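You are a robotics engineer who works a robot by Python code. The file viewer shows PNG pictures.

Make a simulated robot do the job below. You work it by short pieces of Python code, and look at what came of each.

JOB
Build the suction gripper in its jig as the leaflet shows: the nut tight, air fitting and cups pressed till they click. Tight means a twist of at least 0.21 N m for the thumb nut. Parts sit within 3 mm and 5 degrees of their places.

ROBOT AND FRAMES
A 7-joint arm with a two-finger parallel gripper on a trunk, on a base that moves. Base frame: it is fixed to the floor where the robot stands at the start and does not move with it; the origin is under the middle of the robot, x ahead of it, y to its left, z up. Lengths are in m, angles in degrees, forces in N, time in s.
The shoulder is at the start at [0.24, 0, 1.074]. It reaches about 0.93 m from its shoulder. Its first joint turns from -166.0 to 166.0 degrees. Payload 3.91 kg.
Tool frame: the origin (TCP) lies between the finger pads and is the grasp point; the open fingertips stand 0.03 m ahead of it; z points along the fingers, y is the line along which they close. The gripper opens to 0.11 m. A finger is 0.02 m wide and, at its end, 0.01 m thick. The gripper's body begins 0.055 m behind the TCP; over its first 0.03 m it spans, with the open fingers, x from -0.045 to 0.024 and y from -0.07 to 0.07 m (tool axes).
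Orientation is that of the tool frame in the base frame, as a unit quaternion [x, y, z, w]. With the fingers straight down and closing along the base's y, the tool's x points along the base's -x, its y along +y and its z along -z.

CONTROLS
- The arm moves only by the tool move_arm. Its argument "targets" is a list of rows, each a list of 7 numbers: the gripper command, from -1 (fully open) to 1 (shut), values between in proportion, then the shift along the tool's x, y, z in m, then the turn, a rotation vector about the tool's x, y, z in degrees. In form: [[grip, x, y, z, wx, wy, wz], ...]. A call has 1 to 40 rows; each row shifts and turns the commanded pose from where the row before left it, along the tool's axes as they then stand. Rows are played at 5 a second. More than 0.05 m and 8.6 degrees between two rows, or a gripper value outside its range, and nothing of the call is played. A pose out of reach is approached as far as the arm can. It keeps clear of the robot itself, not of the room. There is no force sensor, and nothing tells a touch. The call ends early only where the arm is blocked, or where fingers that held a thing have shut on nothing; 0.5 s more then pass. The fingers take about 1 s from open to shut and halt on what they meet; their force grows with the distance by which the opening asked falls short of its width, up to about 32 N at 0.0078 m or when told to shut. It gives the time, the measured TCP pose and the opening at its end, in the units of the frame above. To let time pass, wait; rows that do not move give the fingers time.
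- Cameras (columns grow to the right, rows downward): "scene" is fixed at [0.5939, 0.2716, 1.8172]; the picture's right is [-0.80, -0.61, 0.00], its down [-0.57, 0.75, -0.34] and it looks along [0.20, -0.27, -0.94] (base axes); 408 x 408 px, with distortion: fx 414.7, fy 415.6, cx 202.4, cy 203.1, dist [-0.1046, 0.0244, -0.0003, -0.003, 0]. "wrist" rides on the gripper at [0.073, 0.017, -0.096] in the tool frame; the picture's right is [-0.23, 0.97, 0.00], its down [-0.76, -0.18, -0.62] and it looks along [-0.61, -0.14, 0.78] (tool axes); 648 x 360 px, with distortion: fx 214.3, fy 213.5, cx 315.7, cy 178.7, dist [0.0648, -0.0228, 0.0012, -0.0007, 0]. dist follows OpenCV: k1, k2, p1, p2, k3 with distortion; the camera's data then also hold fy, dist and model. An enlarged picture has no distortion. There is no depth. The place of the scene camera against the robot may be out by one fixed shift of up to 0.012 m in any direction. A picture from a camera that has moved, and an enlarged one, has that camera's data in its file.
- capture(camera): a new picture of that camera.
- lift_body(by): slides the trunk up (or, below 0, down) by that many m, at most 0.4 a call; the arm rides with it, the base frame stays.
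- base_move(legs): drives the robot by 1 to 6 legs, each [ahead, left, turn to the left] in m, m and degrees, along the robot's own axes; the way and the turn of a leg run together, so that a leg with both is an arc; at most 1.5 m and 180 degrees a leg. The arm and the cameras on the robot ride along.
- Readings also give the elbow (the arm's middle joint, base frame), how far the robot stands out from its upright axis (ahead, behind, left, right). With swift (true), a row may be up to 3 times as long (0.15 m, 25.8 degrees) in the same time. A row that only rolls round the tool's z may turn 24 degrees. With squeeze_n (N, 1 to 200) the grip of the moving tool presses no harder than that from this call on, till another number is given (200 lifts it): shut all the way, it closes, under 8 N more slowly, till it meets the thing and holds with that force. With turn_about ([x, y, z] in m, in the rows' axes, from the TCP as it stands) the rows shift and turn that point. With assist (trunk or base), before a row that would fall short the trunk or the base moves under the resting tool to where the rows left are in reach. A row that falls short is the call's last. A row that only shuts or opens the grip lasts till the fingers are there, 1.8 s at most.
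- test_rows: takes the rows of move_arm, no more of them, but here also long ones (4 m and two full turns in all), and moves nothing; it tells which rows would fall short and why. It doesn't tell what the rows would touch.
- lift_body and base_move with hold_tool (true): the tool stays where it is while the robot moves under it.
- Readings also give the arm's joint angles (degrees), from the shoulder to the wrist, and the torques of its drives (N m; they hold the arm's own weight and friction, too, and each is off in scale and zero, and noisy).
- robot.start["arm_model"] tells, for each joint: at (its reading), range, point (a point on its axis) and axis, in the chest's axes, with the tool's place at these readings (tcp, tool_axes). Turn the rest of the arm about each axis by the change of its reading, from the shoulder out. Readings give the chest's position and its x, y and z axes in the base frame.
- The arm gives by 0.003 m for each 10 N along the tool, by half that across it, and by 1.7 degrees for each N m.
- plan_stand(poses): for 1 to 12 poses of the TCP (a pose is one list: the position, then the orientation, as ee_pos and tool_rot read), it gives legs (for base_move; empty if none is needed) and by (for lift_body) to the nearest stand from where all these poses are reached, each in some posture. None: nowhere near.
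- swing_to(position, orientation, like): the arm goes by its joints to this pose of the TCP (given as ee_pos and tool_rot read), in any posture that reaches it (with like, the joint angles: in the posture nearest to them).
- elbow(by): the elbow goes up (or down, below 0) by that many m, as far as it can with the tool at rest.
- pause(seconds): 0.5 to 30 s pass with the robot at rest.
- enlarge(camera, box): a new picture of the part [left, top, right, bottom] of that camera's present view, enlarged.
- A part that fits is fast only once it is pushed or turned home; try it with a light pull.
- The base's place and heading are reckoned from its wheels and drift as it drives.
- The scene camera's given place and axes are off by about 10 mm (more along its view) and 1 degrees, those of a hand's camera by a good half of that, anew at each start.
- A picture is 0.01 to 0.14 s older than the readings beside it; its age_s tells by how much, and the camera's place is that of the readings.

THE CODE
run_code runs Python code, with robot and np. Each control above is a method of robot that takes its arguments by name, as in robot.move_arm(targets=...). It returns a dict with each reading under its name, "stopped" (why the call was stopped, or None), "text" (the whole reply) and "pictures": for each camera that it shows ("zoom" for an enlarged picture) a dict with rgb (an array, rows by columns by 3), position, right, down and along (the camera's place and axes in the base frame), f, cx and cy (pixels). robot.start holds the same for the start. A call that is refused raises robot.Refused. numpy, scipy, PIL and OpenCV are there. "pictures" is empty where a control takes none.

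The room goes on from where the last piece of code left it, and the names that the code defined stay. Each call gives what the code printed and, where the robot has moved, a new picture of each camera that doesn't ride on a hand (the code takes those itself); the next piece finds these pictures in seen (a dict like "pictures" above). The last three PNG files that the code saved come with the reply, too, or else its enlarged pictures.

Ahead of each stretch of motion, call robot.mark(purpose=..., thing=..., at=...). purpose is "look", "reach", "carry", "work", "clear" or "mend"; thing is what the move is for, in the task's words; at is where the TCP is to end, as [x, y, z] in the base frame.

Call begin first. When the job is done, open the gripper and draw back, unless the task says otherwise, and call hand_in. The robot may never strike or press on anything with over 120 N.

Request:
begin()

```text
The code runs in /workdir/runs/start0.
time_s: 0.0
ee_pos: [0.4468, 0.1762, 1.1695]
tool_rot: [-0.001, 1.0, 0.0, 0.0]
gripper_width: 0.1101
joint angles: [28.9, 109.9, -45.6, 123.1, -46.3, 111.4, -69.0]
joint torques: [1.6, 14.65, 8.32, -4.45, 0.03, -0.17, -0.05]
elbow: [0.5426, -0.1387, 1.2182]
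trunk travel left (down, up): [-0.589, 0.094]
robot x, y, heading: [0.0007, -0.0027, 0.1]
stands out: [0.617, 0.34, 0.34, 0.34]
chest position: [0.1408, 0.0005, 1.0728]
chest axes: [[1.0, 0.0, 0.0], [0.0, 1.0, 0.0], [0.0, 0.0, 1.0]]
at 0 s; pictures: scene
```

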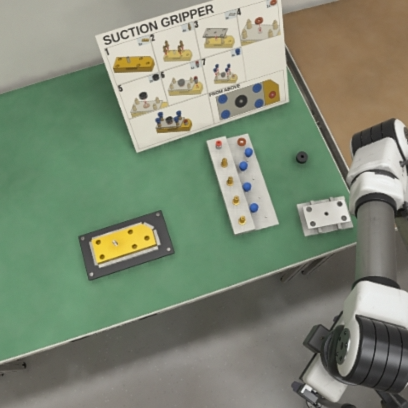

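```python
import json
print({k:(v if k not in('pictures',) else list(v.keys())) for k,v in robot.start.items()})
from PIL import Image
def save(p,name):
    Image.fromarray(np.asarray(p['rgb']).astype(np.uint8)).save(name)
r=robot.enlarge(camera='scene',box=[90,0,300,160]); print(r['text']); save(r['pictures']['zoom'],'a.png')
print({k:v for k,v in r['pictures']['zoom'].items() if k!='rgb'})
r=robot.enlarge(camera='scene',box=[195,120,365,250]); save(r['pictures']['zoom'],'b.png')
r=robot.enlarge(camera='scene',box=[70,190,185,295]); save(r['pictures']['zoom'],'c.png')
```

```text
{'stopped': None, 'text': 'time_s: 0.0\nee_pos: [0.4468, 0.1762, 1.1695]\ntool_rot: [-0.001, 1.0, 0.0, 0.0]\ngripper_width: 0.1101\njoint angles: [28.9, 109.9, -45.6, 123.1, -46.3, 111.4, -69.0]\njoint torques: [1.6, 14.65, 8.32, -4.45, 0.03, -0.17, -0.05]\nelbow: [0.5426, -0.1387, 1.2182]\ntrunk travel left (down, up): [-0.589, 0.094]\nrobot x, y, heading: [0.0007, -0.0027, 0.1]\nstands out: [0.617, 0.34, 0.34, 0.34]\nchest position: [0.1408, 0.0005, 1.0728]\nchest axes: [[1.0, 0.0, 0.0], [0.0, 1.0, 0.0], [0.0, 0.0, 1.0]]', 'time_s': 0.0, 'ee_pos': [0.4468, 0.1762, 1.1695], 'tool_rot': [-0.001, 1.0, 0.0, 0.0], 'gripper_width': 0.1101, 'joint angles': [28.9, 109.9, -45.6, 123.1, -46.3, 111.4, -69.0], 'joint torques': [1.6, 14.65, 8.32, -4.45, 0.03, -0.17, -0.05], 'elbow': [0.5426, -0.1387, 1.2182], 'trunk travel left (down, up)': [-0.589, 0.094], 'robot x, y, heading': [0.0007, -0.0027, 0.1], 'stands out': [0.617, 0.34, 0.34, 0.34], 'chest position': [0.1408, 0.0005, 1.0728], 'chest axes': [[1.0, 0.0, 0.0], [0.0, 1.0, 0.0], [0.0, 0.0, 1.0]], 'pictures': ['scene', 'wrist'], 'arm_model': {'at': [28.91, 109.89, -45.63, 123.08, -46.28, 111.43, -69.01], 'range': [[-164.0, 164.0], [-66.0, 124.0], [-147.0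, 147.0], [2.0, 147.0], [-164.0, 164.0], [-115.0, 115.0], [-172.0, 172.0]], 'point': [[0.1, 0.0, 0.1], [0.1, 0.0, 0.0], [0.1889, -0.0491, 0.0367], [0.4012, -0.1375, 0.1457], [0.3897, -0.0366, 0.2105], [0.3079, 0.1761, 0.2999], [0.3079, 0.1761, 0.2299]], 'axis': [[0.0, 0.0, -1.0], [-0.4834, -0.8754, 0.0], [0.8232, -0.4546, 0.3402], [-0.5509, -0.4945, 0.6722], [-0.3341, 0.8688, 0.3654], [-0.9335, -0.3587, -0.0007], [0.0007, 0.0002, -1.0]], 'slides': [False, False, False, False, False, False, False], 'tcp': [0.308, 0.1761, 0.0949], 'tool_axes': [[-1.0, -0.0004, -0.0007], [-0.0004, 1.0, 0.0002], [0.0007, 0.0002, -1.0]]}}
1.88 times; it has an f, cx and cy of its own
{'position': array([0.5939, 0.2716, 1.8172]), 'right': array([-0.7958, -0.6055,  0.    ]), 'down': array([-0.5702,  0.7493, -0.3368]), 'along': array([ 0.2039, -0.268 , -0.9416]), 'f': 781.2, 'cx': 217.4, 'cy': 412.6, 'age_s': 0.075}
at 0 s; pictures: a.png, b.png, c.png
```

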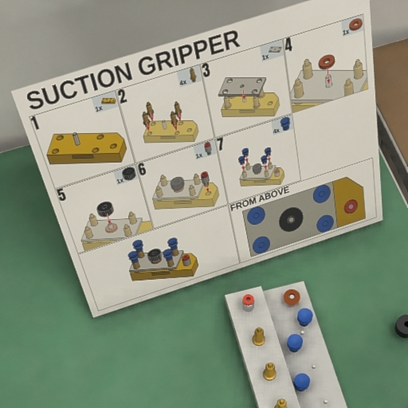

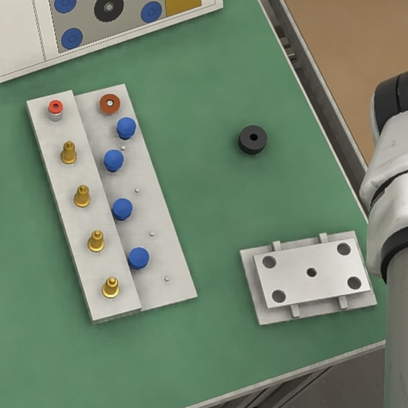

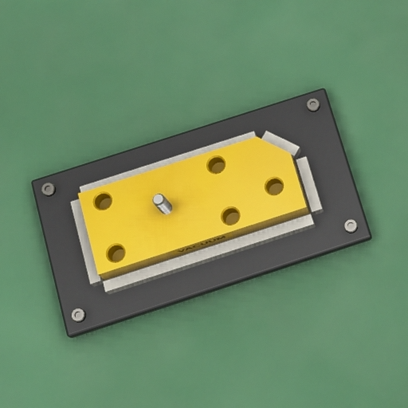

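```python
def zoom(box,cam='scene'):
    r=robot.enlarge(camera=cam,box=box); return r['pictures']['zoom']
def up(a,s): 
    im=Image.fromarray(np.asarray(a).astype(np.uint8)); return np.array(im.resize((int(im.width*s),int(im.height*s)),Image.BICUBIC))
def mosaic(boxes,name,cols=2,s=1):
    ims=[up(zoom(b)['rgb'],s) for b in boxes]
    while len(ims)%cols: ims.append(np.zeros_like(ims[0]))
    Image.fromarray(np.vstack([np.hstack(ims[i:i+cols]) for i in range(0,len(ims),cols)])).save(name)
def bx(x,y,h): return [x-h,y-h,x+h,y+h]
mosaic([bx(132,58,30),bx(177,48,28),bx(217,36,28),bx(258,28,28)],'a.png',2,1.3)
mosaic([bx(145,97,28),bx(184,84,28),bx(222,72,28),bx(175,122,28)],'b.png',2,1.3)
mosaic([bx(247,100,42)],'c.png',1,2)
```

```text
at 0 s; pictures: a.png, b.png, c.png
```

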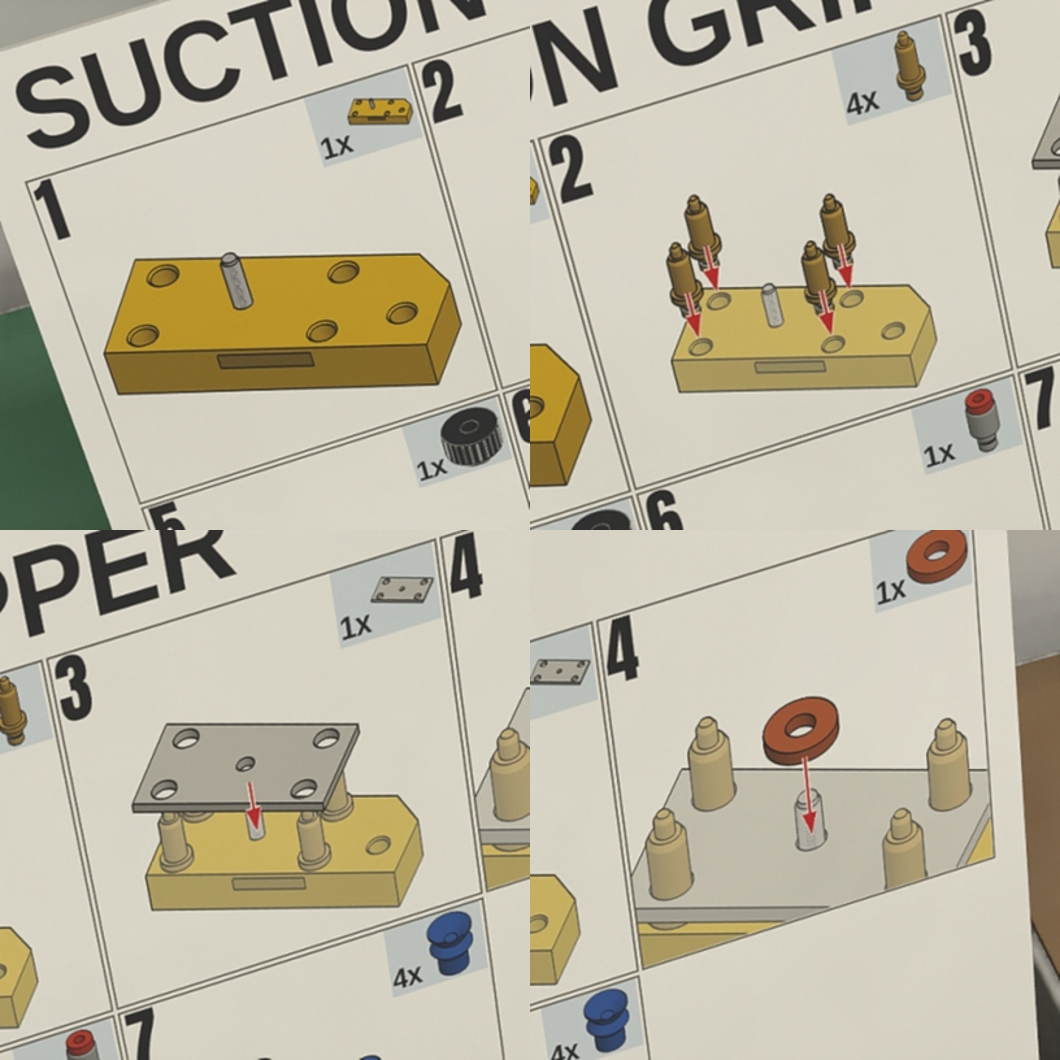

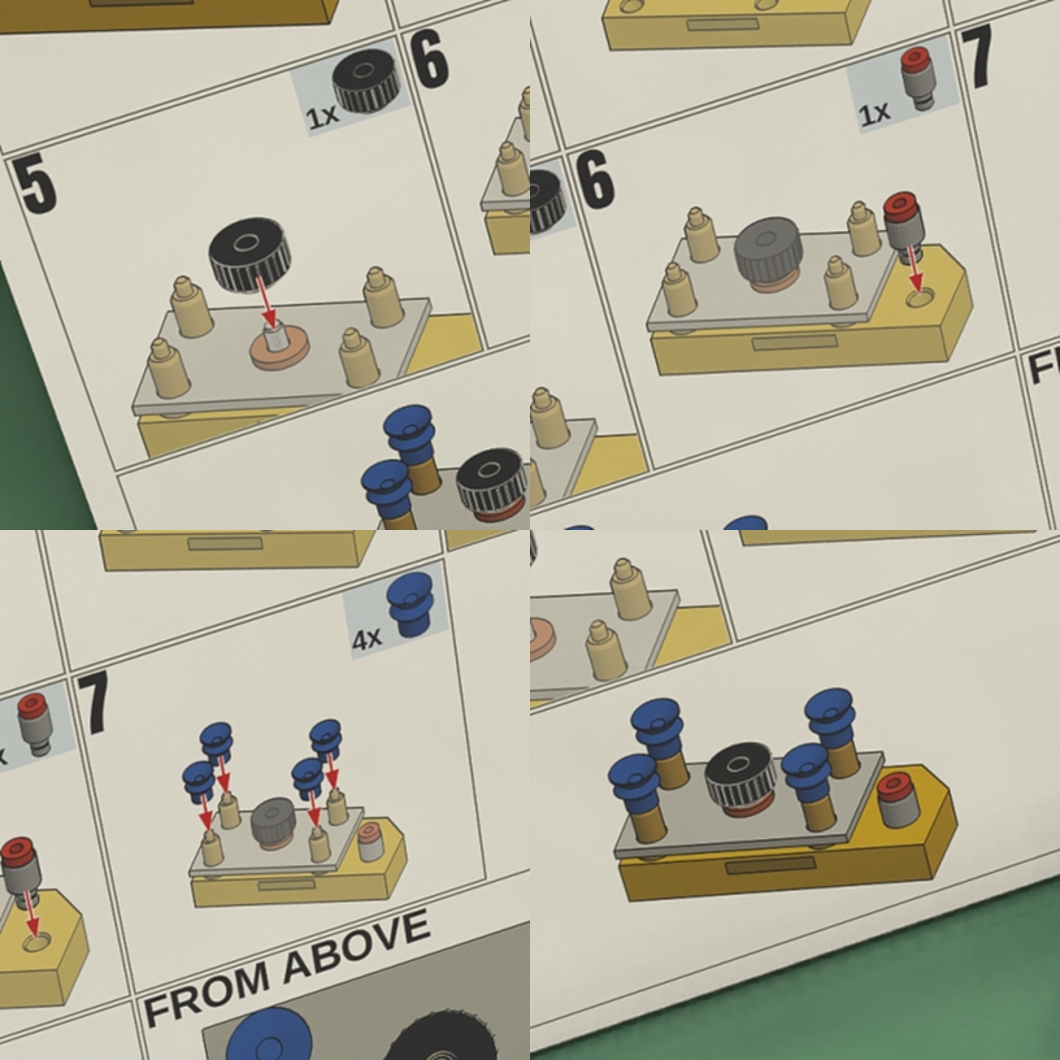

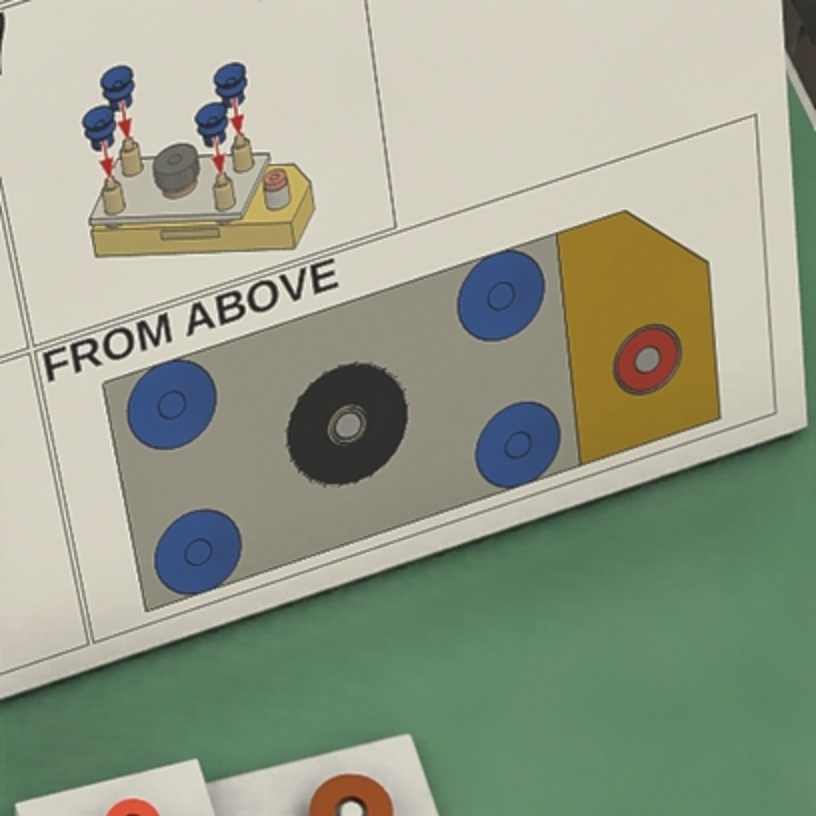

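```python
mosaic([bx(232,160,32),bx(243,205,32),bx(323,213,32),bx(301,157,20)],'a.png',2,1.4)
mosaic([bx(125,243,40)],'b.png',1,2.4)
w=robot.capture(camera='wrist')['pictures']['wrist']
print({k:v for k,v in w.items() if k!='rgb'})
Image.fromarray(up(w['rgb'],2)).save('c.png')
print({k:v for k,v in robot.start['pictures']['scene'].items() if k!='rgb'})
```

```text
{'position': array([0.3762, 0.1928, 1.2632]), 'right': array([0.2256, 0.9742, 0.0016]), 'down': array([ 0.7615, -0.1773,  0.6236]), 'along': array([ 0.6078, -0.1395, -0.7818]), 'f': 214.3, 'cx': 315.7, 'cy': 178.7, 'fy': 213.5, 'dist': array([ 0.0648, -0.0228,  0.0012, -0.0007,  0.    ]), 'model': 'radial', 'age_s': 0.031}
{'position': array([0.5939, 0.2716, 1.8172]), 'right': array([-0.7958, -0.6055,  0.    ]), 'down': array([-0.5702,  0.7493, -0.3368]), 'along': array([ 0.2039, -0.268 , -0.9416]), 'f': 414.7, 'cx': 202.4, 'cy': 203.1, 'fy': 415.6, 'dist': array([-0.1046,  0.0244, -0.0003, -0.003 ,  0.    ]), 'model': 'radial', 'age_s': 0.075}
at 0 s; pictures: a.png, b.png, c.png
```

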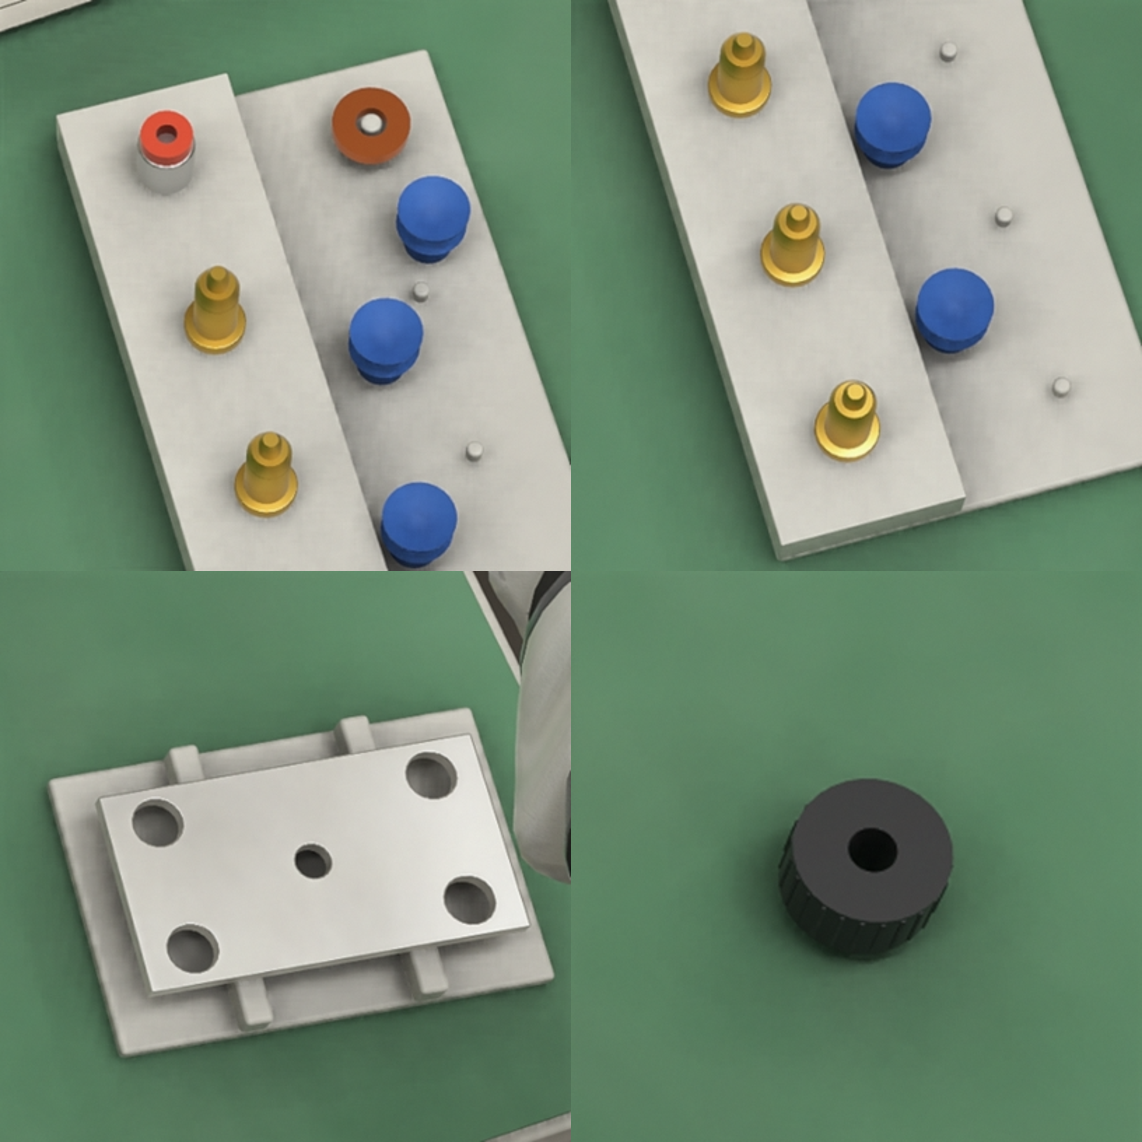

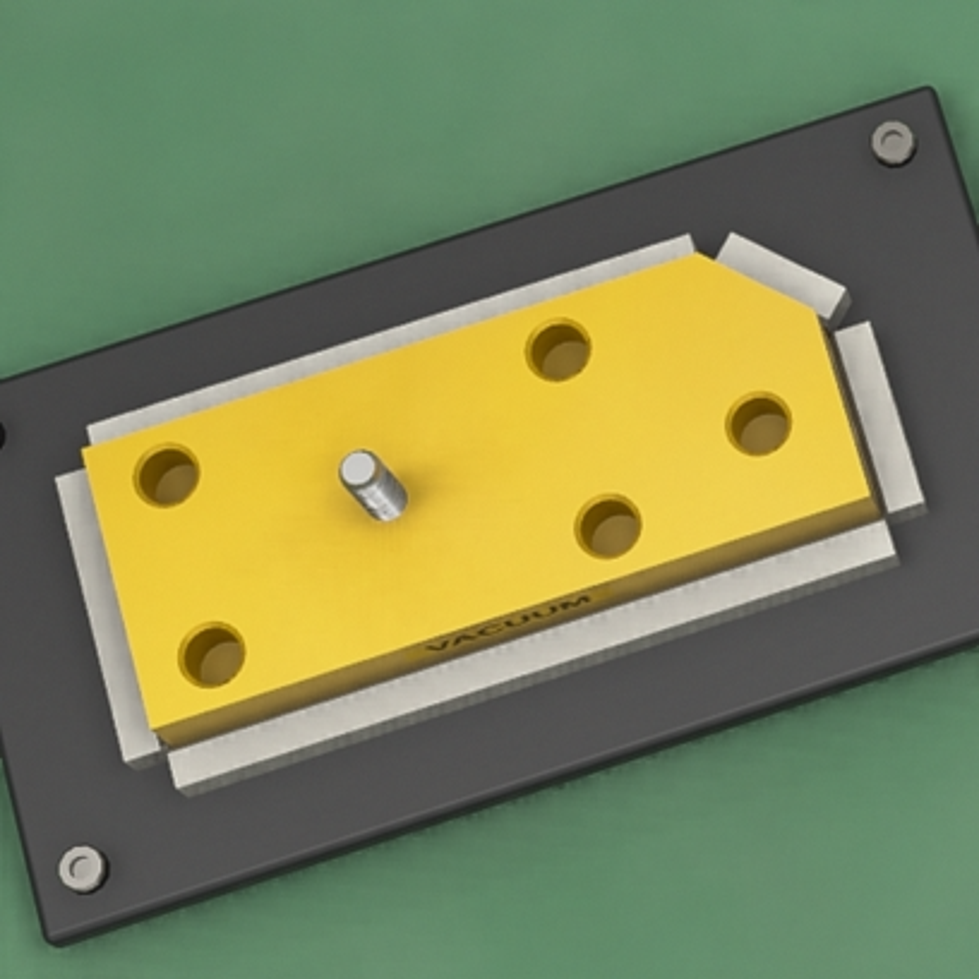

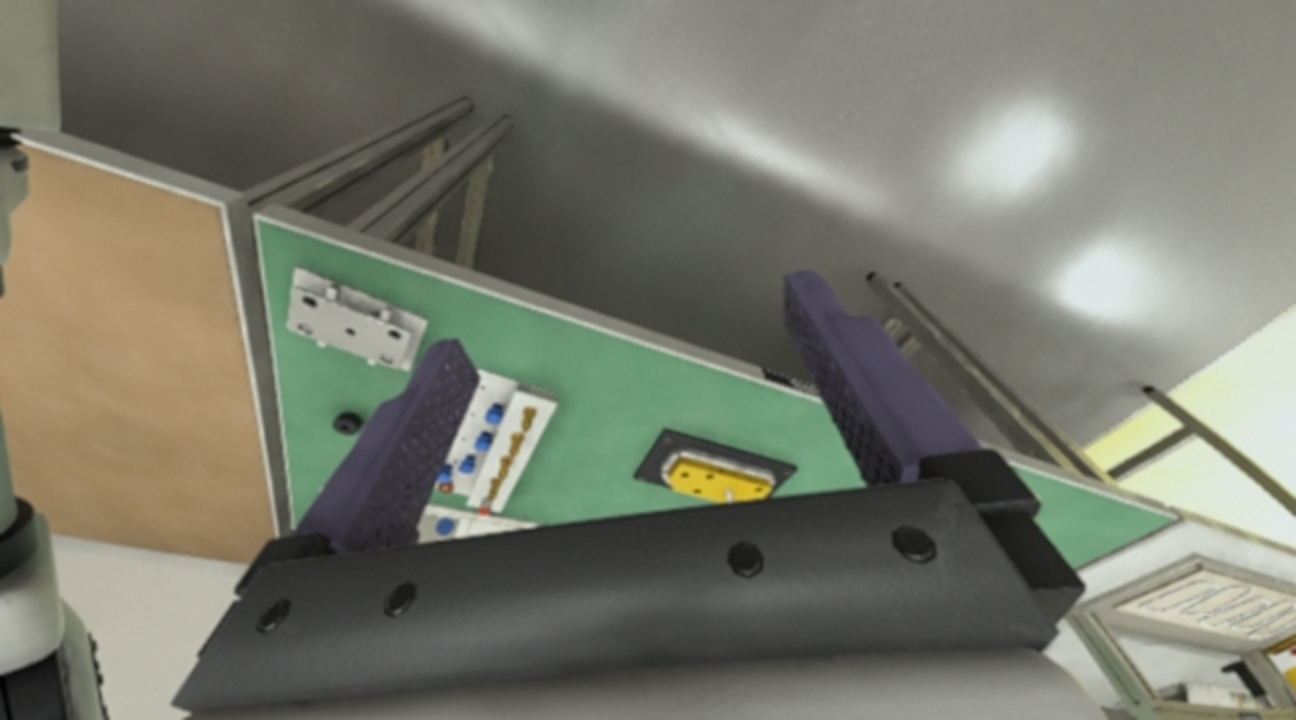

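```python
import cv2, pickle
from scipy.spatial.transform import Rotation as Rot
from scipy.optimize import least_squares
def ray(p,u,v):
    fy=p.get('fy',p['f'])
    if 'dist' in p and p['dist'] is not None:
        K=np.array([[p['f'],0,p['cx']],[0,fy,p['cy']],[0,0,1.]])
        x,y=cv2.undistortPoints(np.array([[[u,v]]],float),K,np.array(p['dist']))[0,0]
    else:
        x,y=(u-p['cx'])/p['f'],(v-p['cy'])/fy
    d=x*np.array(p['right'])+y*np.array(p['down'])+np.array(p['along'])
    return np.array(p['position']),d/np.linalg.norm(d)
def tri(rays):
    A=np.zeros((3,3));b=np.zeros(3)
    for o,d in rays:
        M=np.eye(3)-np.outer(d,d);A+=M;b+=M@o
    x=np.linalg.solve(A,b)
    return x,[np.linalg.norm(np.cross(x-o,d)) for o,d in rays]
W0={}
for n,b in dict(plate=[130,130,238,190],tray=[190,185,330,263],jig=[308,205,416,265],nut=[130,185,238,245]).items():
    W0[n]=zoom(b,'wrist'); print(n,W0[n]['rgb'].shape,{k:v for k,v in W0[n].items() if k!='rgb'})
Image.fromarray(up(np.vstack([W0['plate']['rgb'],W0['nut']['rgb']]),1.5)).save('a.png')
Image.fromarray(up(W0['tray']['rgb'],2)).save('b.png')
Image.fromarray(up(W0['jig']['rgb'],2)).save('c.png')
```

```text
plate (359, 648, 3) {'position': array([0.3762, 0.1928, 1.2632]), 'right': array([0.2256, 0.9742, 0.0016]), 'down': array([ 0.7615, -0.1773,  0.6236]), 'along': array([ 0.6078, -0.1395, -0.7818]), 'f': 1290.5, 'cx': 1095.2, 'cy': 291.6, 'age_s': 0.031}
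tray (359, 648, 3) {'position': array([0.3762, 0.1928, 1.2632]), 'right': array([0.2256, 0.9742, 0.0016]), 'down': array([ 0.7615, -0.1773,  0.6236]), 'along': array([ 0.6078, -0.1395, -0.7818]), 'f': 992.2, 'cx': 576.0, 'cy': -28.2, 'age_s': 0.031}
jig (359, 648, 3) {'position': array([0.3762, 0.1928, 1.2632]), 'right': array([0.2256, 0.9742, 0.0016]), 'down': array([ 0.7615, -0.1773,  0.6236]), 'along': array([ 0.6078, -0.1395, -0.7818]), 'f': 1290.5, 'cx': 49.0, 'cy': -156.5, 'age_s': 0.031}
nut (359, 648, 3) {'position': array([0.3762, 0.1928, 1.2632]), 'right': array([0.2256, 0.9742, 0.0016]), 'down': array([ 0.7615, -0.1773,  0.6236]), 'along': array([ 0.6078, -0.1395, -0.7818]), 'f': 1292.6, 'cx': 1095.6, 'cy': -36.2, 'age_s': 0.031}
at 0 s; pictures: a.png, b.png, c.png
```

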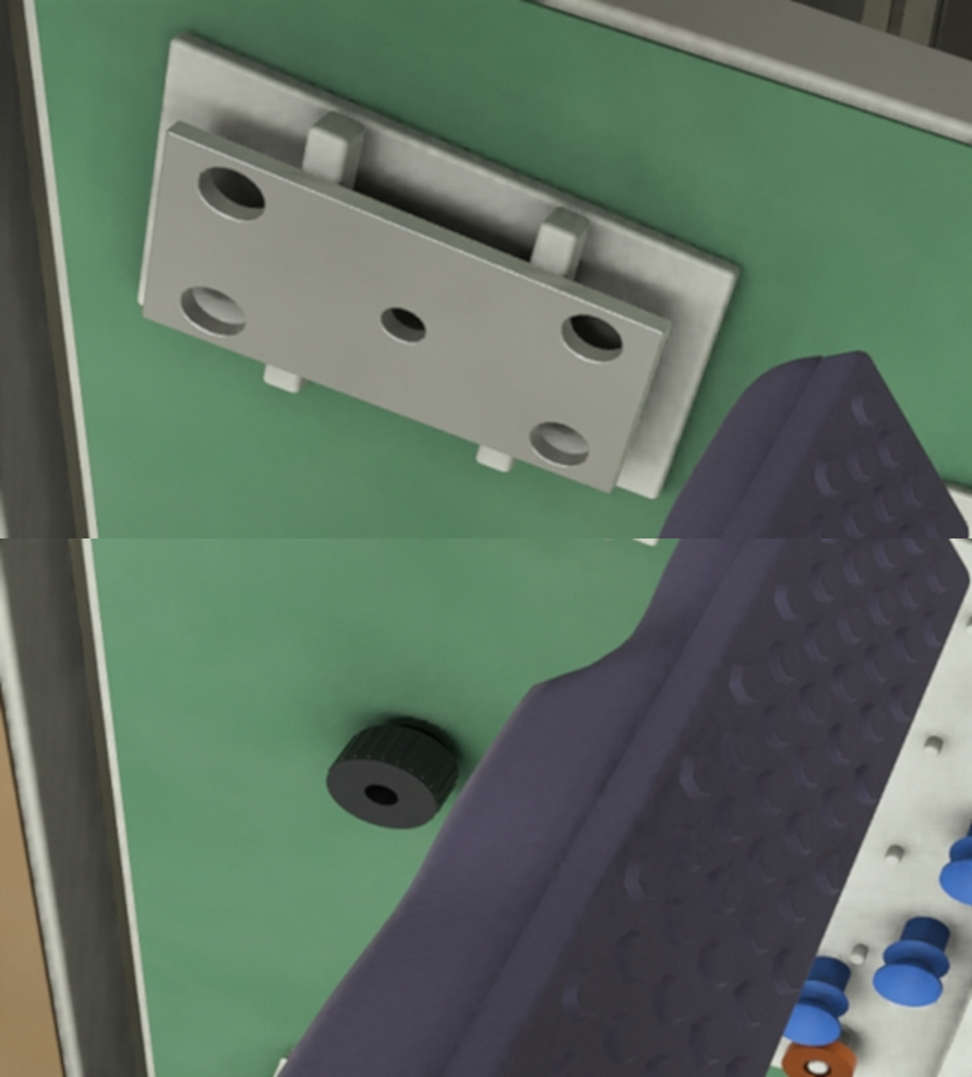

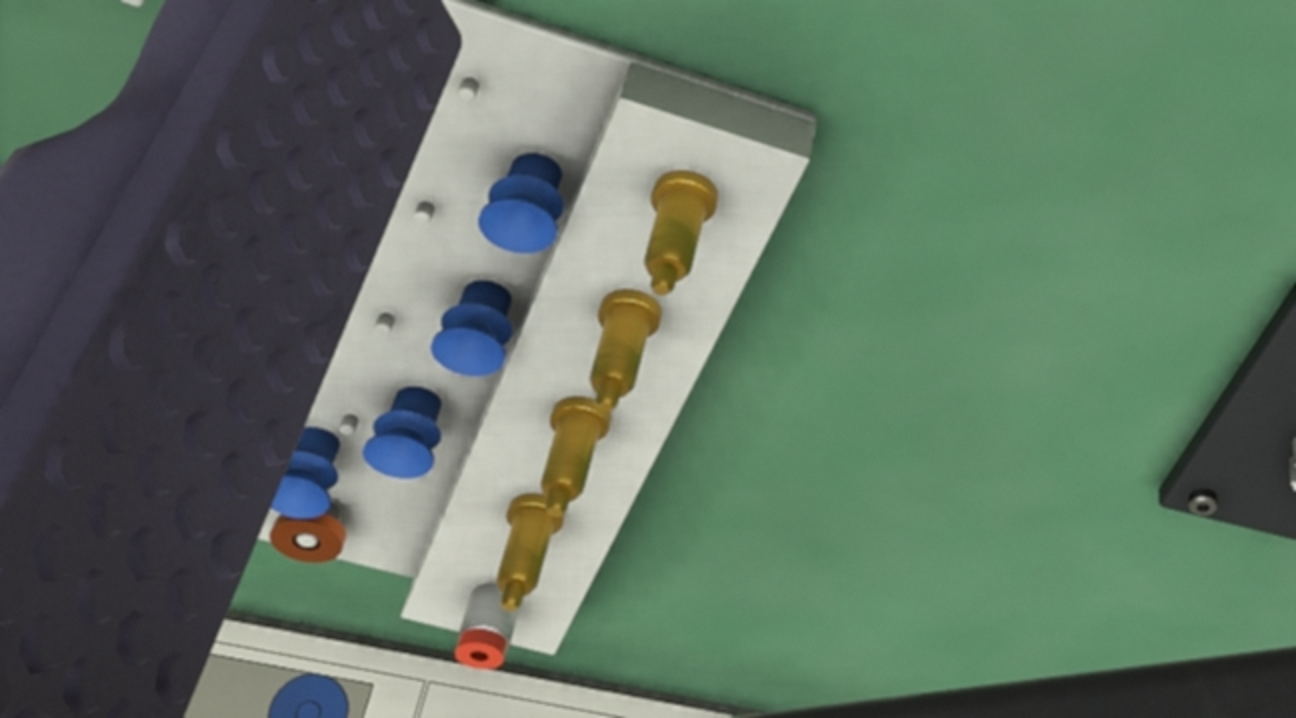

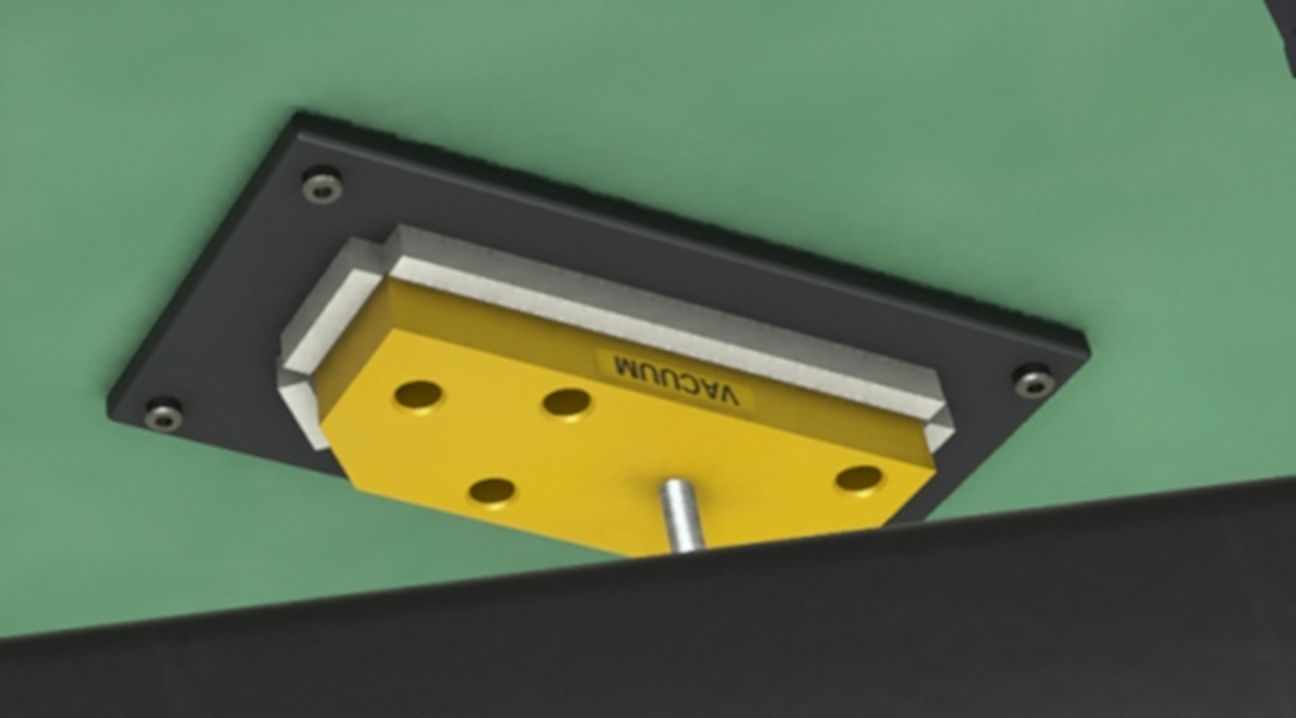

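```python
S={n:zoom(b) for n,b in dict(t1=bx(232,160,32),t2=bx(243,205,32),plate=bx(323,213,32),nut=bx(301,157,20),jig=bx(125,243,40)).items()}
def un(u,v,s,ox=0,oy=0): return ((u-ox+.5)/s-.5,(v-oy+.5)/s-.5)
so={}
for n,(u,v) in dict(fit=(166,134),s4=(217,276),s3=(270,442),wpin=(371,123),c4=(433,209),c3=(386,331),p4=(421,290),p3=(474,450)).items(): so[n]=(S['t1'],un(u,v,1.4))
for n,(u,v) in dict(s2=(798,213),s1=(855,391),c2=(893,117),c1=(955,304),p2=(1004,215),p1=(1062,385)).items(): so[n]=(S['t2'],un(u,v,1.4,571))
for n,(u,v) in dict(pnr=(470,899),pnl=(192,948),pfl=(157,823),pfr=(431,775),pc=(313,860)).items(): so[n]=(S['plate'],un(u,v,1.4,0,571))
so['nut']=(S['nut'],un(872,849,1.4,571,571))
for n,(u,v) in dict(A=(167,475),B=(211,654),C=(558,349),D=(608,526),F=(758,423),stud=(357,467),scfr=(893,141),scnl=(82,867)).items(): so[n]=(S['jig'],un(u,v,2.4))
wo={}
for n,(u,v) in dict(pnr=(231,193),pnl=(592,338),pfl=(559,443),pfr=(213,311),pc=(403,324)).items(): wo[n]=(W0['plate'],un(u,v,1.5))
wo['nut']=(W0['nut'],un(381,795,1.5,0,538.5))
for n,(u,v) in dict(F=(418,396),D=(567,404),C=(492,493),B=(858,480),scfr=(163,416),scnl=(1034,383)).items(): wo[n]=(W0['jig'],un(u,v,2))
for n,(u,v) in dict(fit=(479,656),s1=(662,287),s4=(511,603),wpin=(307,541),c1=(517,226),c2=(468,351),c3=(398,456),p1=(467,91),p2=(423,212),p3=(384,324),p4=(347,427)).items(): wo[n]=(W0['tray'],un(u,v,2))
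P0={}
for n in wo:
    x,e=tri([ray(so[n][0],*so[n][1]),ray(wo[n][0],*wo[n][1])]);P0[n]=x;print(n,x.round(4),np.round(e,4))
d=lambda a,b:np.linalg.norm(P0[a]-P0[b])
print(d('B','D'),d('C','D'),d('pnr','pnl'),d('pfr','pfl'),d('pnr','pfr'),d('pnl','pfl'),d('s1','s4'))
```

```text
pnr [ 0.5117 -0.1473  0.9172] [0.0076 0.0076]
pnl [ 0.5613 -0.0904  0.9213] [0.0062 0.0062]
pfl [ 0.587  -0.1151  0.9197] [0.0059 0.0059]
pfr [ 0.5375 -0.1717  0.9164] [0.0073 0.0073]
pc [ 0.5495 -0.1312  0.9185] [0.0068 0.0068]
nut [ 0.6721 -0.223   0.9146] [0.0055 0.0055]
F [0.8342 0.1573 0.9321] [0.0012 0.0012]
D [0.8434 0.1881 0.9324] [0.0017 0.0017]
C [0.8724 0.1683 0.9319] [0.0017 0.0017]
B [0.8854 0.2478 0.9319] [0.003 0.003]
scfr [0.8541 0.0979 0.9137] [0.0004 0.0004]
scnl [0.8836 0.2903 0.9149] [0.0034 0.0034]
fit [ 0.8466 -0.1217  0.9366] [0.0021 0.0021]
s1 [ 6.919e-01 -2.000e-04  9.516e-01] [0.003 0.003]
s4 [ 0.8081 -0.0912  0.9478] [0.0023 0.0023]
wpin [ 0.8107 -0.1677  0.9141] [0.0032 0.0032]
c1 [ 0.6882 -0.0423  0.9266] [0.0035 0.0035]
c2 [ 0.7309 -0.0758  0.9246] [0.0034 0.0034]
c3 [ 0.7691 -0.1149  0.9231] [0.0032 0.0032]
p1 [ 0.6555 -0.0454  0.9117] [0.0043 0.0043]
p2 [ 0.6943 -0.0763  0.9087] [0.004 0.004]
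p3 [ 0.7333 -0.1069  0.9074] [0.0038 0.0038]
p4 [ 0.7719 -0.1374  0.9072] [0.0035 0.0035]
0.0730086574389258 0.03505326135171267 0.07556806810661773 0.07523959235944773 0.03551625145569191 0.03565580767168436 0.1476373173175913
at 0 s; pictures: 026_zoom.png, 027_zoom.png, 028_zoom.png
```

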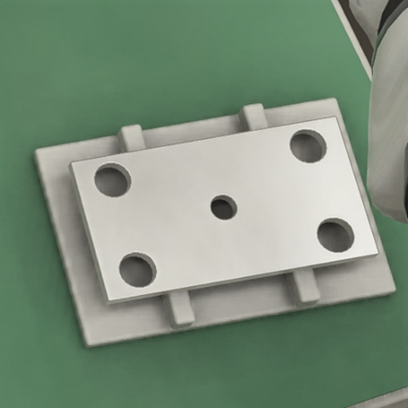

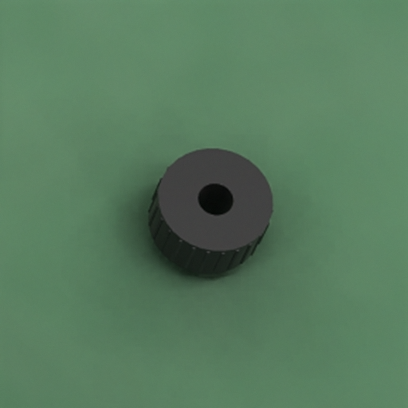

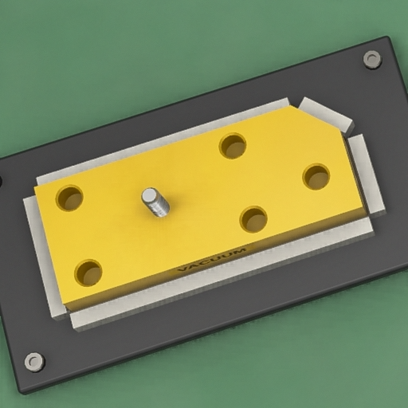

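```python
def Rdown(yaw): return Rot.from_euler('z',yaw,degrees=True)*Rot.from_quat([0,1,0,0])
def onz(p,u,v,z):
    o,d=ray(p,u,v); return o+d*(z-o[2])/d[2]
sc=robot.start['pictures']['scene']
for n,(u,v) in dict(e1=(355,243),e2=(0,361),l1=(136,152),l2=(288,102),b1=(0,88),b2=(100,64)).items(): print(n,onz(sc,u,v,0.90).round(3))
for z in (1.0,1.05,1.1): print(z,onz(sc,96,36,z).round(3))
q=Rdown(-35).as_quat().tolist()
poses=[[0.915,0.228,0.97]+q,[0.915,0.228,1.04]+q,[0.847,-0.122,0.955]+q,[0.55,-0.131,0.94]+q,[0.672,-0.223,0.93]+q]
print(robot.plan_stand(poses=poses))
```

```text
e1 [ 0.452 -0.125  0.9  ]
e2 [0.919 0.556 0.9  ]
l1 [1.004 0.003 0.9  ]
l2 [ 0.784 -0.347  0.9  ]
b1 [1.424 0.079 0.9  ]
b2 [ 1.256 -0.14   0.9  ]
1.0 [ 1.251 -0.153  1.   ]
1.05 [ 1.211 -0.127  1.05 ]
1.1 [ 1.171 -0.101  1.1  ]
{'stopped': None, 'text': 'legs: [[0.15, 0.15, 0.0]]\nby: 0.0', 'legs': [[0.15, 0.15, 0.0]], 'by': 0.0, 'pictures': {}}
at 0 s; pictures: scene
```

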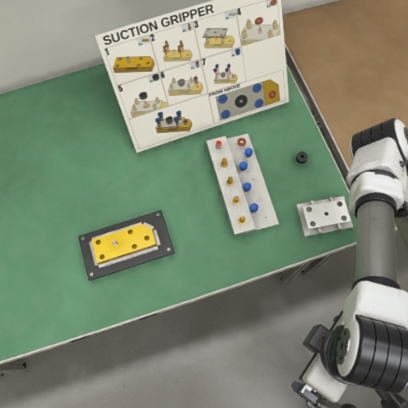

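```python
robot.mark(purpose='reach',thing='first cup stem',at=[0.692,0.0,0.962])
r=robot.base_move(legs=[[0.11,0.12,0]])
print(r['text']); print(r['pictures'].keys())
c=robot.capture(camera='wrist'); print(c['text']); print([k for k in c])
w=c['pictures']['wrist']
print({k:v for k,v in w.items() if k!='rgb'})
Image.fromarray(up(w['rgb'],2)).save('c.png')
```

```text
time_s: 1.9
ee_pos: [0.5534, 0.2933, 1.1674]
tool_rot: [-0.001, 1.0, 0.0, 0.0]
gripper_width: 0.1101
joint angles: [28.9, 109.9, -45.6, 123.1, -46.3, 111.4, -69.0]
joint torques: [1.84, 14.49, 8.33, -4.85, 0.06, -0.16, -0.04]
elbow: [0.6444, -0.0231, 1.2203]
trunk travel left (down, up): [-0.589, 0.094]
robot x, y, heading: [0.1045, 0.1201, 0.0]
stands out: [0.617, 0.34, 0.34, 0.34]
chest position: [0.2458, 0.1176, 1.0738]
chest axes: [[1.0, 0.0002, -0.0004], [-0.0002, 1.0, -0.0002], [0.0004, 0.0002, 1.0]]
dict_keys([])
taken
['stopped', 'text', 'taken', 'pictures']
{'position': array([0.4807, 0.3094, 1.2641]), 'right': array([ 0.2261,  0.9741, -0.0011]), 'down': array([ 0.7607, -0.1758,  0.6248]), 'along': array([ 0.6084, -0.1421, -0.7808]), 'f': 214.3, 'cx': 315.7, 'cy': 178.7, 'fy': 213.5, 'dist': array([ 0.0648, -0.0228,  0.0012, -0.0007,  0.    ]), 'model': 'radial', 'age_s': 0.048}
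at 2 s; pictures: scene, c.png
```

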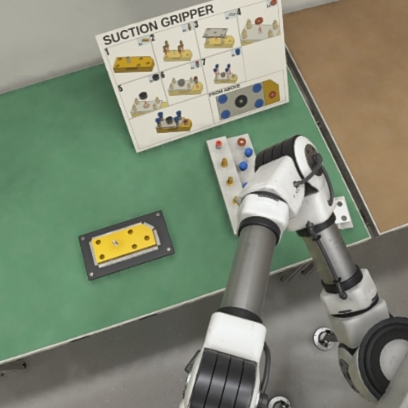

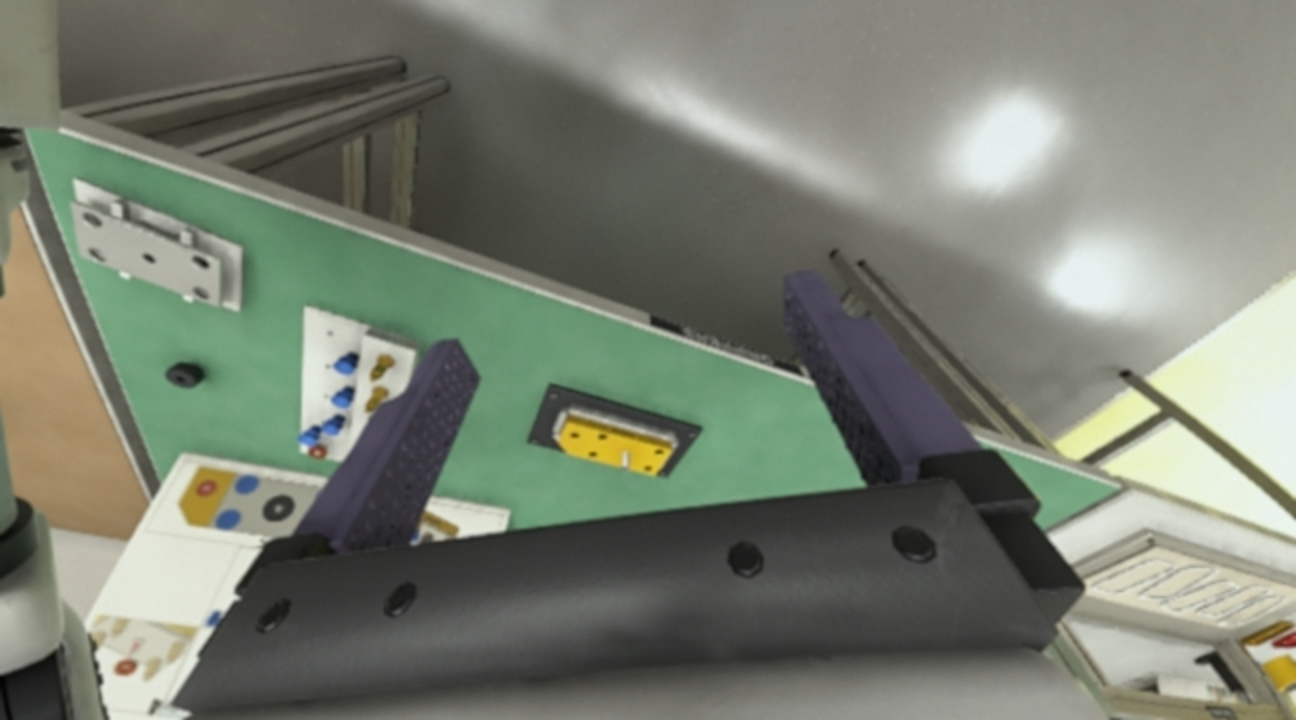

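```python
import time
last=r
def camR(p):
    M=np.array([p['right'],p['down'],p['along']]).T
    U,_,Vt=np.linalg.svd(M); return U@Vt
def projraw(p,X):
    c=(np.atleast_2d(X)-p['position'])@camR(p)
    K=np.array([[p['f'],0,p['cx']],[0,p.get('fy',p['f']),p['cy']],[0,0,1.]])
    uv,_=cv2.projectPoints(c.astype(float),np.zeros(3),np.zeros(3),K,np.array(p.get('dist',np.zeros(5)),float))
    return uv[:,0],c[:,2]
t=time.time()
z=zoom([260,185,368,245],'wrist'); print(time.time()-t,{k:v for k,v in z.items() if k!='rgb'})
t=time.time()
z2=zoom([20,88,128,148],'wrist'); print(time.time()-t,{k:v for k,v in z2.items() if k!='rgb'})
Image.fromarray(up(np.vstack([z['rgb'],z2['rgb']]),1.5)).save('a.png')
```

```text
0.8470182418823242 {'position': array([0.4807, 0.3094, 1.2641]), 'right': array([ 0.2261,  0.9741, -0.0011]), 'down': array([ 0.7607, -0.1758,  0.6248]), 'along': array([ 0.6084, -0.1421, -0.7808]), 'f': 1288.2, 'cx': 333.8, 'cy': -37.9, 'age_s': 0.048}
0.5419416427612305 {'position': array([0.4807, 0.3094, 1.2641]), 'right': array([ 0.2261,  0.9741, -0.0011]), 'down': array([ 0.7607, -0.1758,  0.6248]), 'along': array([ 0.6084, -0.1421, -0.7808]), 'f': 1324.8, 'cx': 1758.8, 'cy': 543.3, 'age_s': 0.048}
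at 2 s; pictures: a.png
```

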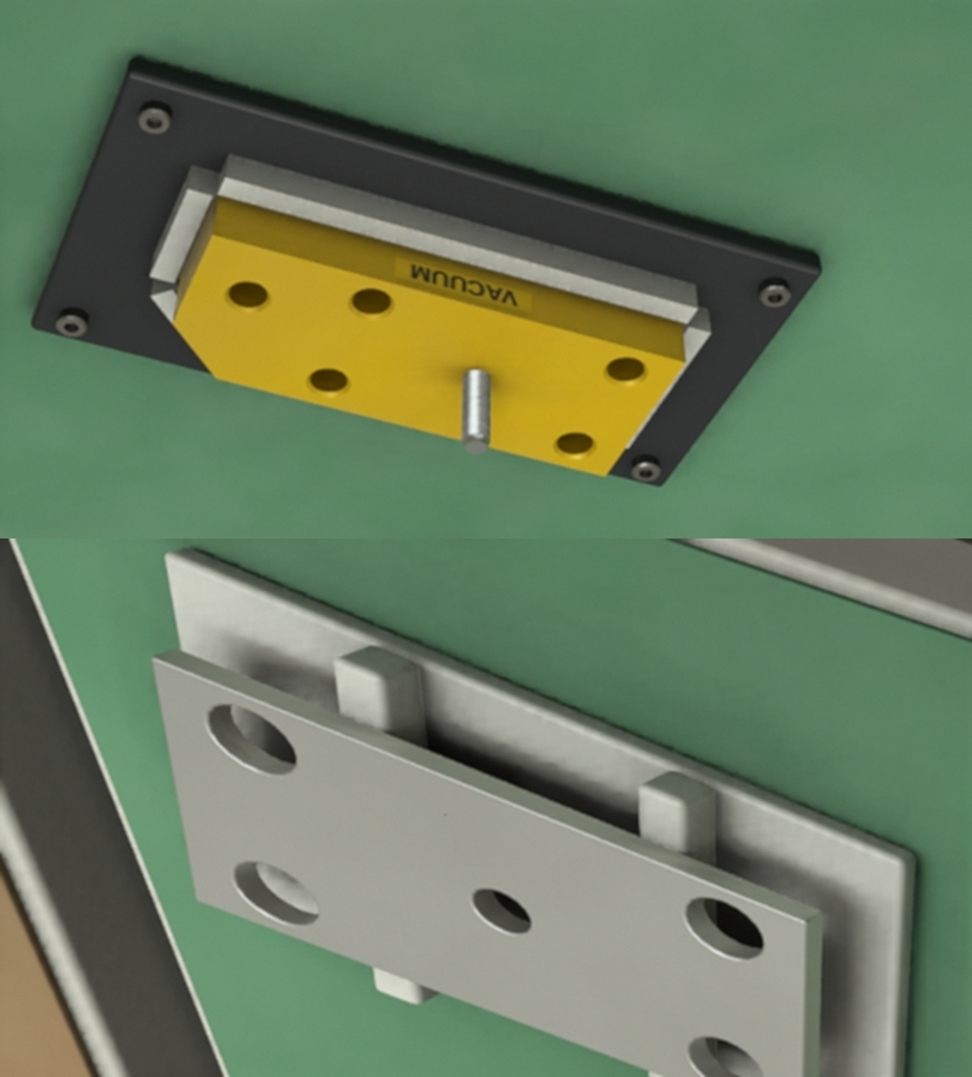

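```python
PF,PCX,PCY,PW,PH=1300.,1850.,1100.,3750,1750
def stitch(tiles,F=PF,CX=PCX,CY=PCY,Wd=PW,Ht=PH):
    acc=np.zeros((Ht,Wd,3),np.float32);ws=np.zeros((Ht,Wd),np.float32)
    for z in tiles:
        s=F/z['f'];h,w=z['rgb'].shape[:2]
        x0=CX-s*z['cx'];y0=CY-s*z['cy']
        X0,Y0=max(0,int(x0)-1),max(0,int(y0)-1);X1,Y1=min(Wd,int(x0+s*w)+2),min(Ht,int(y0+s*h)+2)
        if X1<=X0 or Y1<=Y0: continue
        M=np.array([[s,0,x0-X0],[0,s,y0-Y0]])
        wt=np.minimum.outer(np.minimum(np.arange(h),np.arange(h)[::-1]),np.minimum(np.arange(w),np.arange(w)[::-1])).astype(np.float32)
        wt=np.clip(wt-1,0,20)
        im=cv2.warpAffine(z['rgb'].astype(np.float32),M,(X1-X0,Y1-Y0),flags=cv2.INTER_CUBIC,borderMode=cv2.BORDER_REPLICATE)
        ww=cv2.warpAffine(wt,M,(X1-X0,Y1-Y0))
        acc[Y0:Y1,X0:X1]+=im*ww[...,None];ws[Y0:Y1,X0:X1]+=ww
    return np.clip(acc/np.maximum(ws,1e-6)[...,None],0,255).astype(np.uint8)
V={}
def pano(name,box=(0,0,648,285)):
    l,t,rr,b=box
    nx=max(1,int(np.ceil((rr-l-108)/98))+1);ny=max(1,int(np.ceil((b-t-60)/53))+1)
    tiles=[zoom([int(x),int(y),int(x)+108,int(y)+60],'wrist') for y in np.linspace(t,b-60,ny) for x in np.linspace(l,rr-108,nx)]
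    z=tiles[0]
    v=dict(rgb=stitch(tiles),f=PF,cx=PCX,cy=PCY,position=z['position'],right=z['right'],down=z['down'],along=z['along'],read={k:x for k,x in last.items() if k not in('pictures','text')},cmd=(CP.copy(),CR),name=name)
    V[name]=v;return v
CP=np.array([0.5537,0.2933,1.1678]);CR=Rdown(0)
t=time.time();v=pano('v1',(20,80,400,270));print(time.time()-t)
Image.fromarray(up(v['rgb'],0.4)).save('a.png')
```

```text
9.125597476959229
at 2 s; pictures: a.png
```

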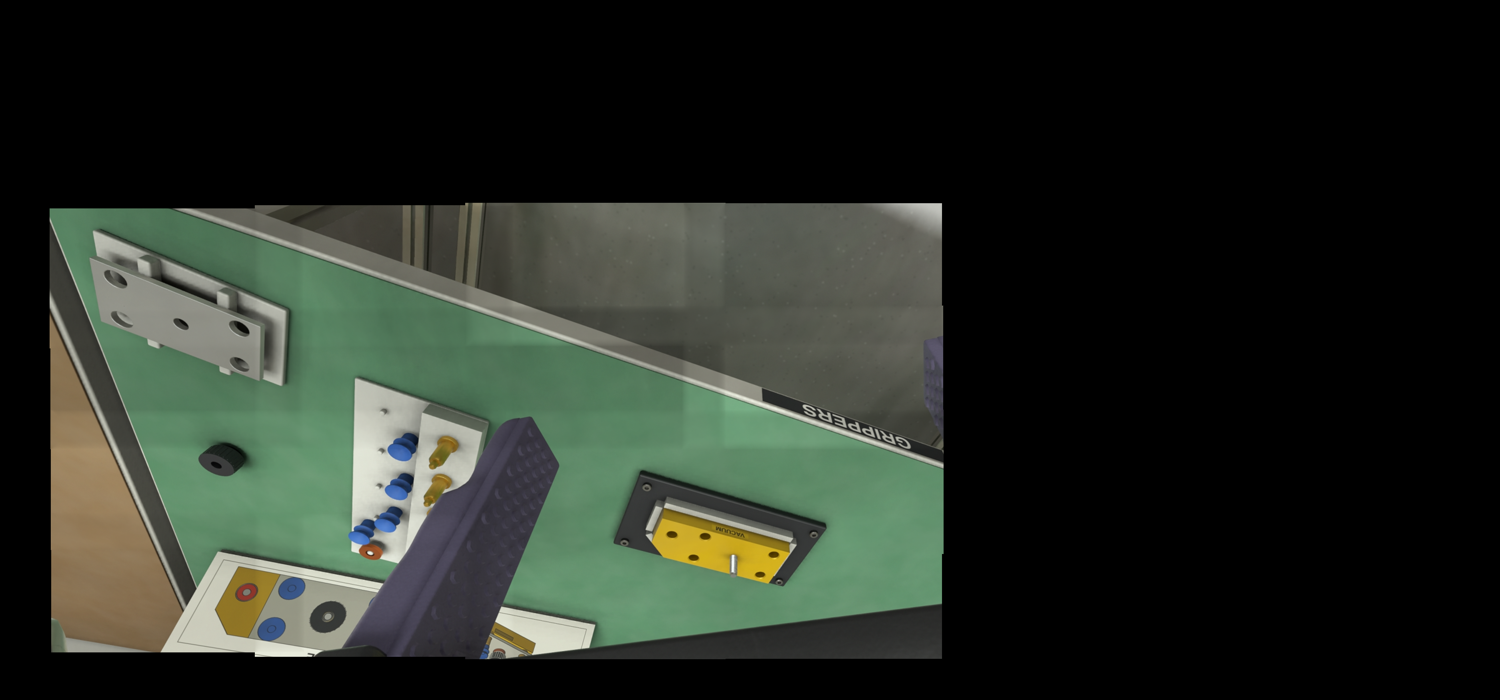

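```python
v=pano('v1',(0,70,540,285))
from scipy.spatial.transform import Slerp
G=-1.0
def gw(w): return float(np.clip(1-2*w/0.11,-1,1))
def torows(poses,P=None,R=None):
    P=CP.copy() if P is None else P;R=CR if R is None else R;rows=[]
    for g,p,Rn in poses:
        rows.append([float(g)]+R.inv().apply(p-P).tolist()+(R.inv()*Rn).as_rotvec(degrees=True).tolist());P,R=np.array(p),Rn
    return rows
def rounded(pts,rad):
    out=[pts[0]]
    for i in range(1,len(pts)-1):
        a,b,c=pts[i-1],pts[i],pts[i+1];la,lc=np.linalg.norm(a-b),np.linalg.norm(c-b)
        ra=min(rad,la*(1 if i==1 else .5));rc=min(rad,lc*(1 if i==len(pts)-2 else .5))
        A=b+(a-b)/la*ra;C=b+(c-b)/lc*rc
        for t in np.linspace(0,1,15): out.append((1-t)**2*A+2*t*(1-t)*b+t*t*C)
    out.append(pts[-1]);return np.array(out)
def plan(pts,R=None,g=None,vmax=0.04,acc=0.012,v0=0.004,v1=0.004,rad=0.03,rspan=(0,1),gspan=(0,1),wmax=8.0):
    pts=[CP.copy()]+[np.array(p,float) for p in pts];R=CR if R is None else R;g=G if g is None else g
    pl=rounded(pts,rad);s=np.r_[0,np.cumsum(np.linalg.norm(np.diff(pl,axis=0),axis=1))];L=max(s[-1],1e-6)
    rv=(CR.inv()*R).as_rotvec();ang=np.degrees(np.linalg.norm(rv))
    ss=np.linspace(0,L,600);vv=np.minimum(vmax,np.minimum(np.sqrt(v0**2+2*acc*ss),np.sqrt(v1**2+2*acc*(L-ss))))
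    if ang>1e-3:
        m=(ss>=rspan[0]*L)&(ss<=rspan[1]*L);vv[m]=np.minimum(vv[m],wmax/ang*L*(rspan[1]-rspan[0]))
    tt=np.r_[0,np.cumsum(np.diff(ss)/(.5*(vv[1:]+vv[:-1])))];n=max(1,int(np.ceil(tt[-1])))
    out=[]
    for k in range(1,n+1):
        sk=np.interp(k/n*tt[-1],tt,ss);p=np.array([np.interp(sk,s,pl[:,j]) for j in range(3)]) if k<n else pts[-1]
        fr=np.clip((sk/L-rspan[0])/(rspan[1]-rspan[0]),0,1);fg=np.clip((sk/L-gspan[0])/(gspan[1]-gspan[0]),0,1)
        out.append((G+(g-G)*fg,p,CR*Rot.from_rotvec(rv*fr)))
    return out
LOG=[]
def play(poses,**kw):
    global CP,CR,G,last
    r=robot.move_arm(targets=torows(poses),**kw);last=r
    G,CP,CR=poses[-1][0],np.array(poses[-1][1]),poses[-1][2]
    LOG.append((CP.copy(),CR,{k:x for k,x in r.items() if k!='pictures'}))
    print('rows',len(poses),'t',r['time_s'],'stopped',r['stopped'],'\n cmd',CP.round(4),'read-cmd',(np.array(r['ee_pos'])-CP).round(4),'rot',(Rot.from_quat(r['tool_rot'])*CR.inv()).as_rotvec(degrees=True).round(2),'w',r['gripper_width'],'\n q',r['joint angles'],'tau',r['joint torques'],'trunk',r['trunk travel left (down, up)'])
    return r
ps=[(0,np.array(p),Rdown(y)) for p,y in [([0.692,0,0.962],-36),([0.915,0.228,0.99],-36),([0.808,-0.091,0.96],-36),([0.885,0.248,0.99],-36),([0.55,-0.131,0.945],-41),([0.88,0.208,0.97],-35),([0.81,-0.168,0.94],-38),([0.672,-0.223,0.935],-38)]]
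print(robot.test_rows(targets=torows(ps))['text'])
```

```text
every row is in reach
at 2 s; pictures: scene, 073_zoom.png, 074_zoom.png, 075_zoom.png
```

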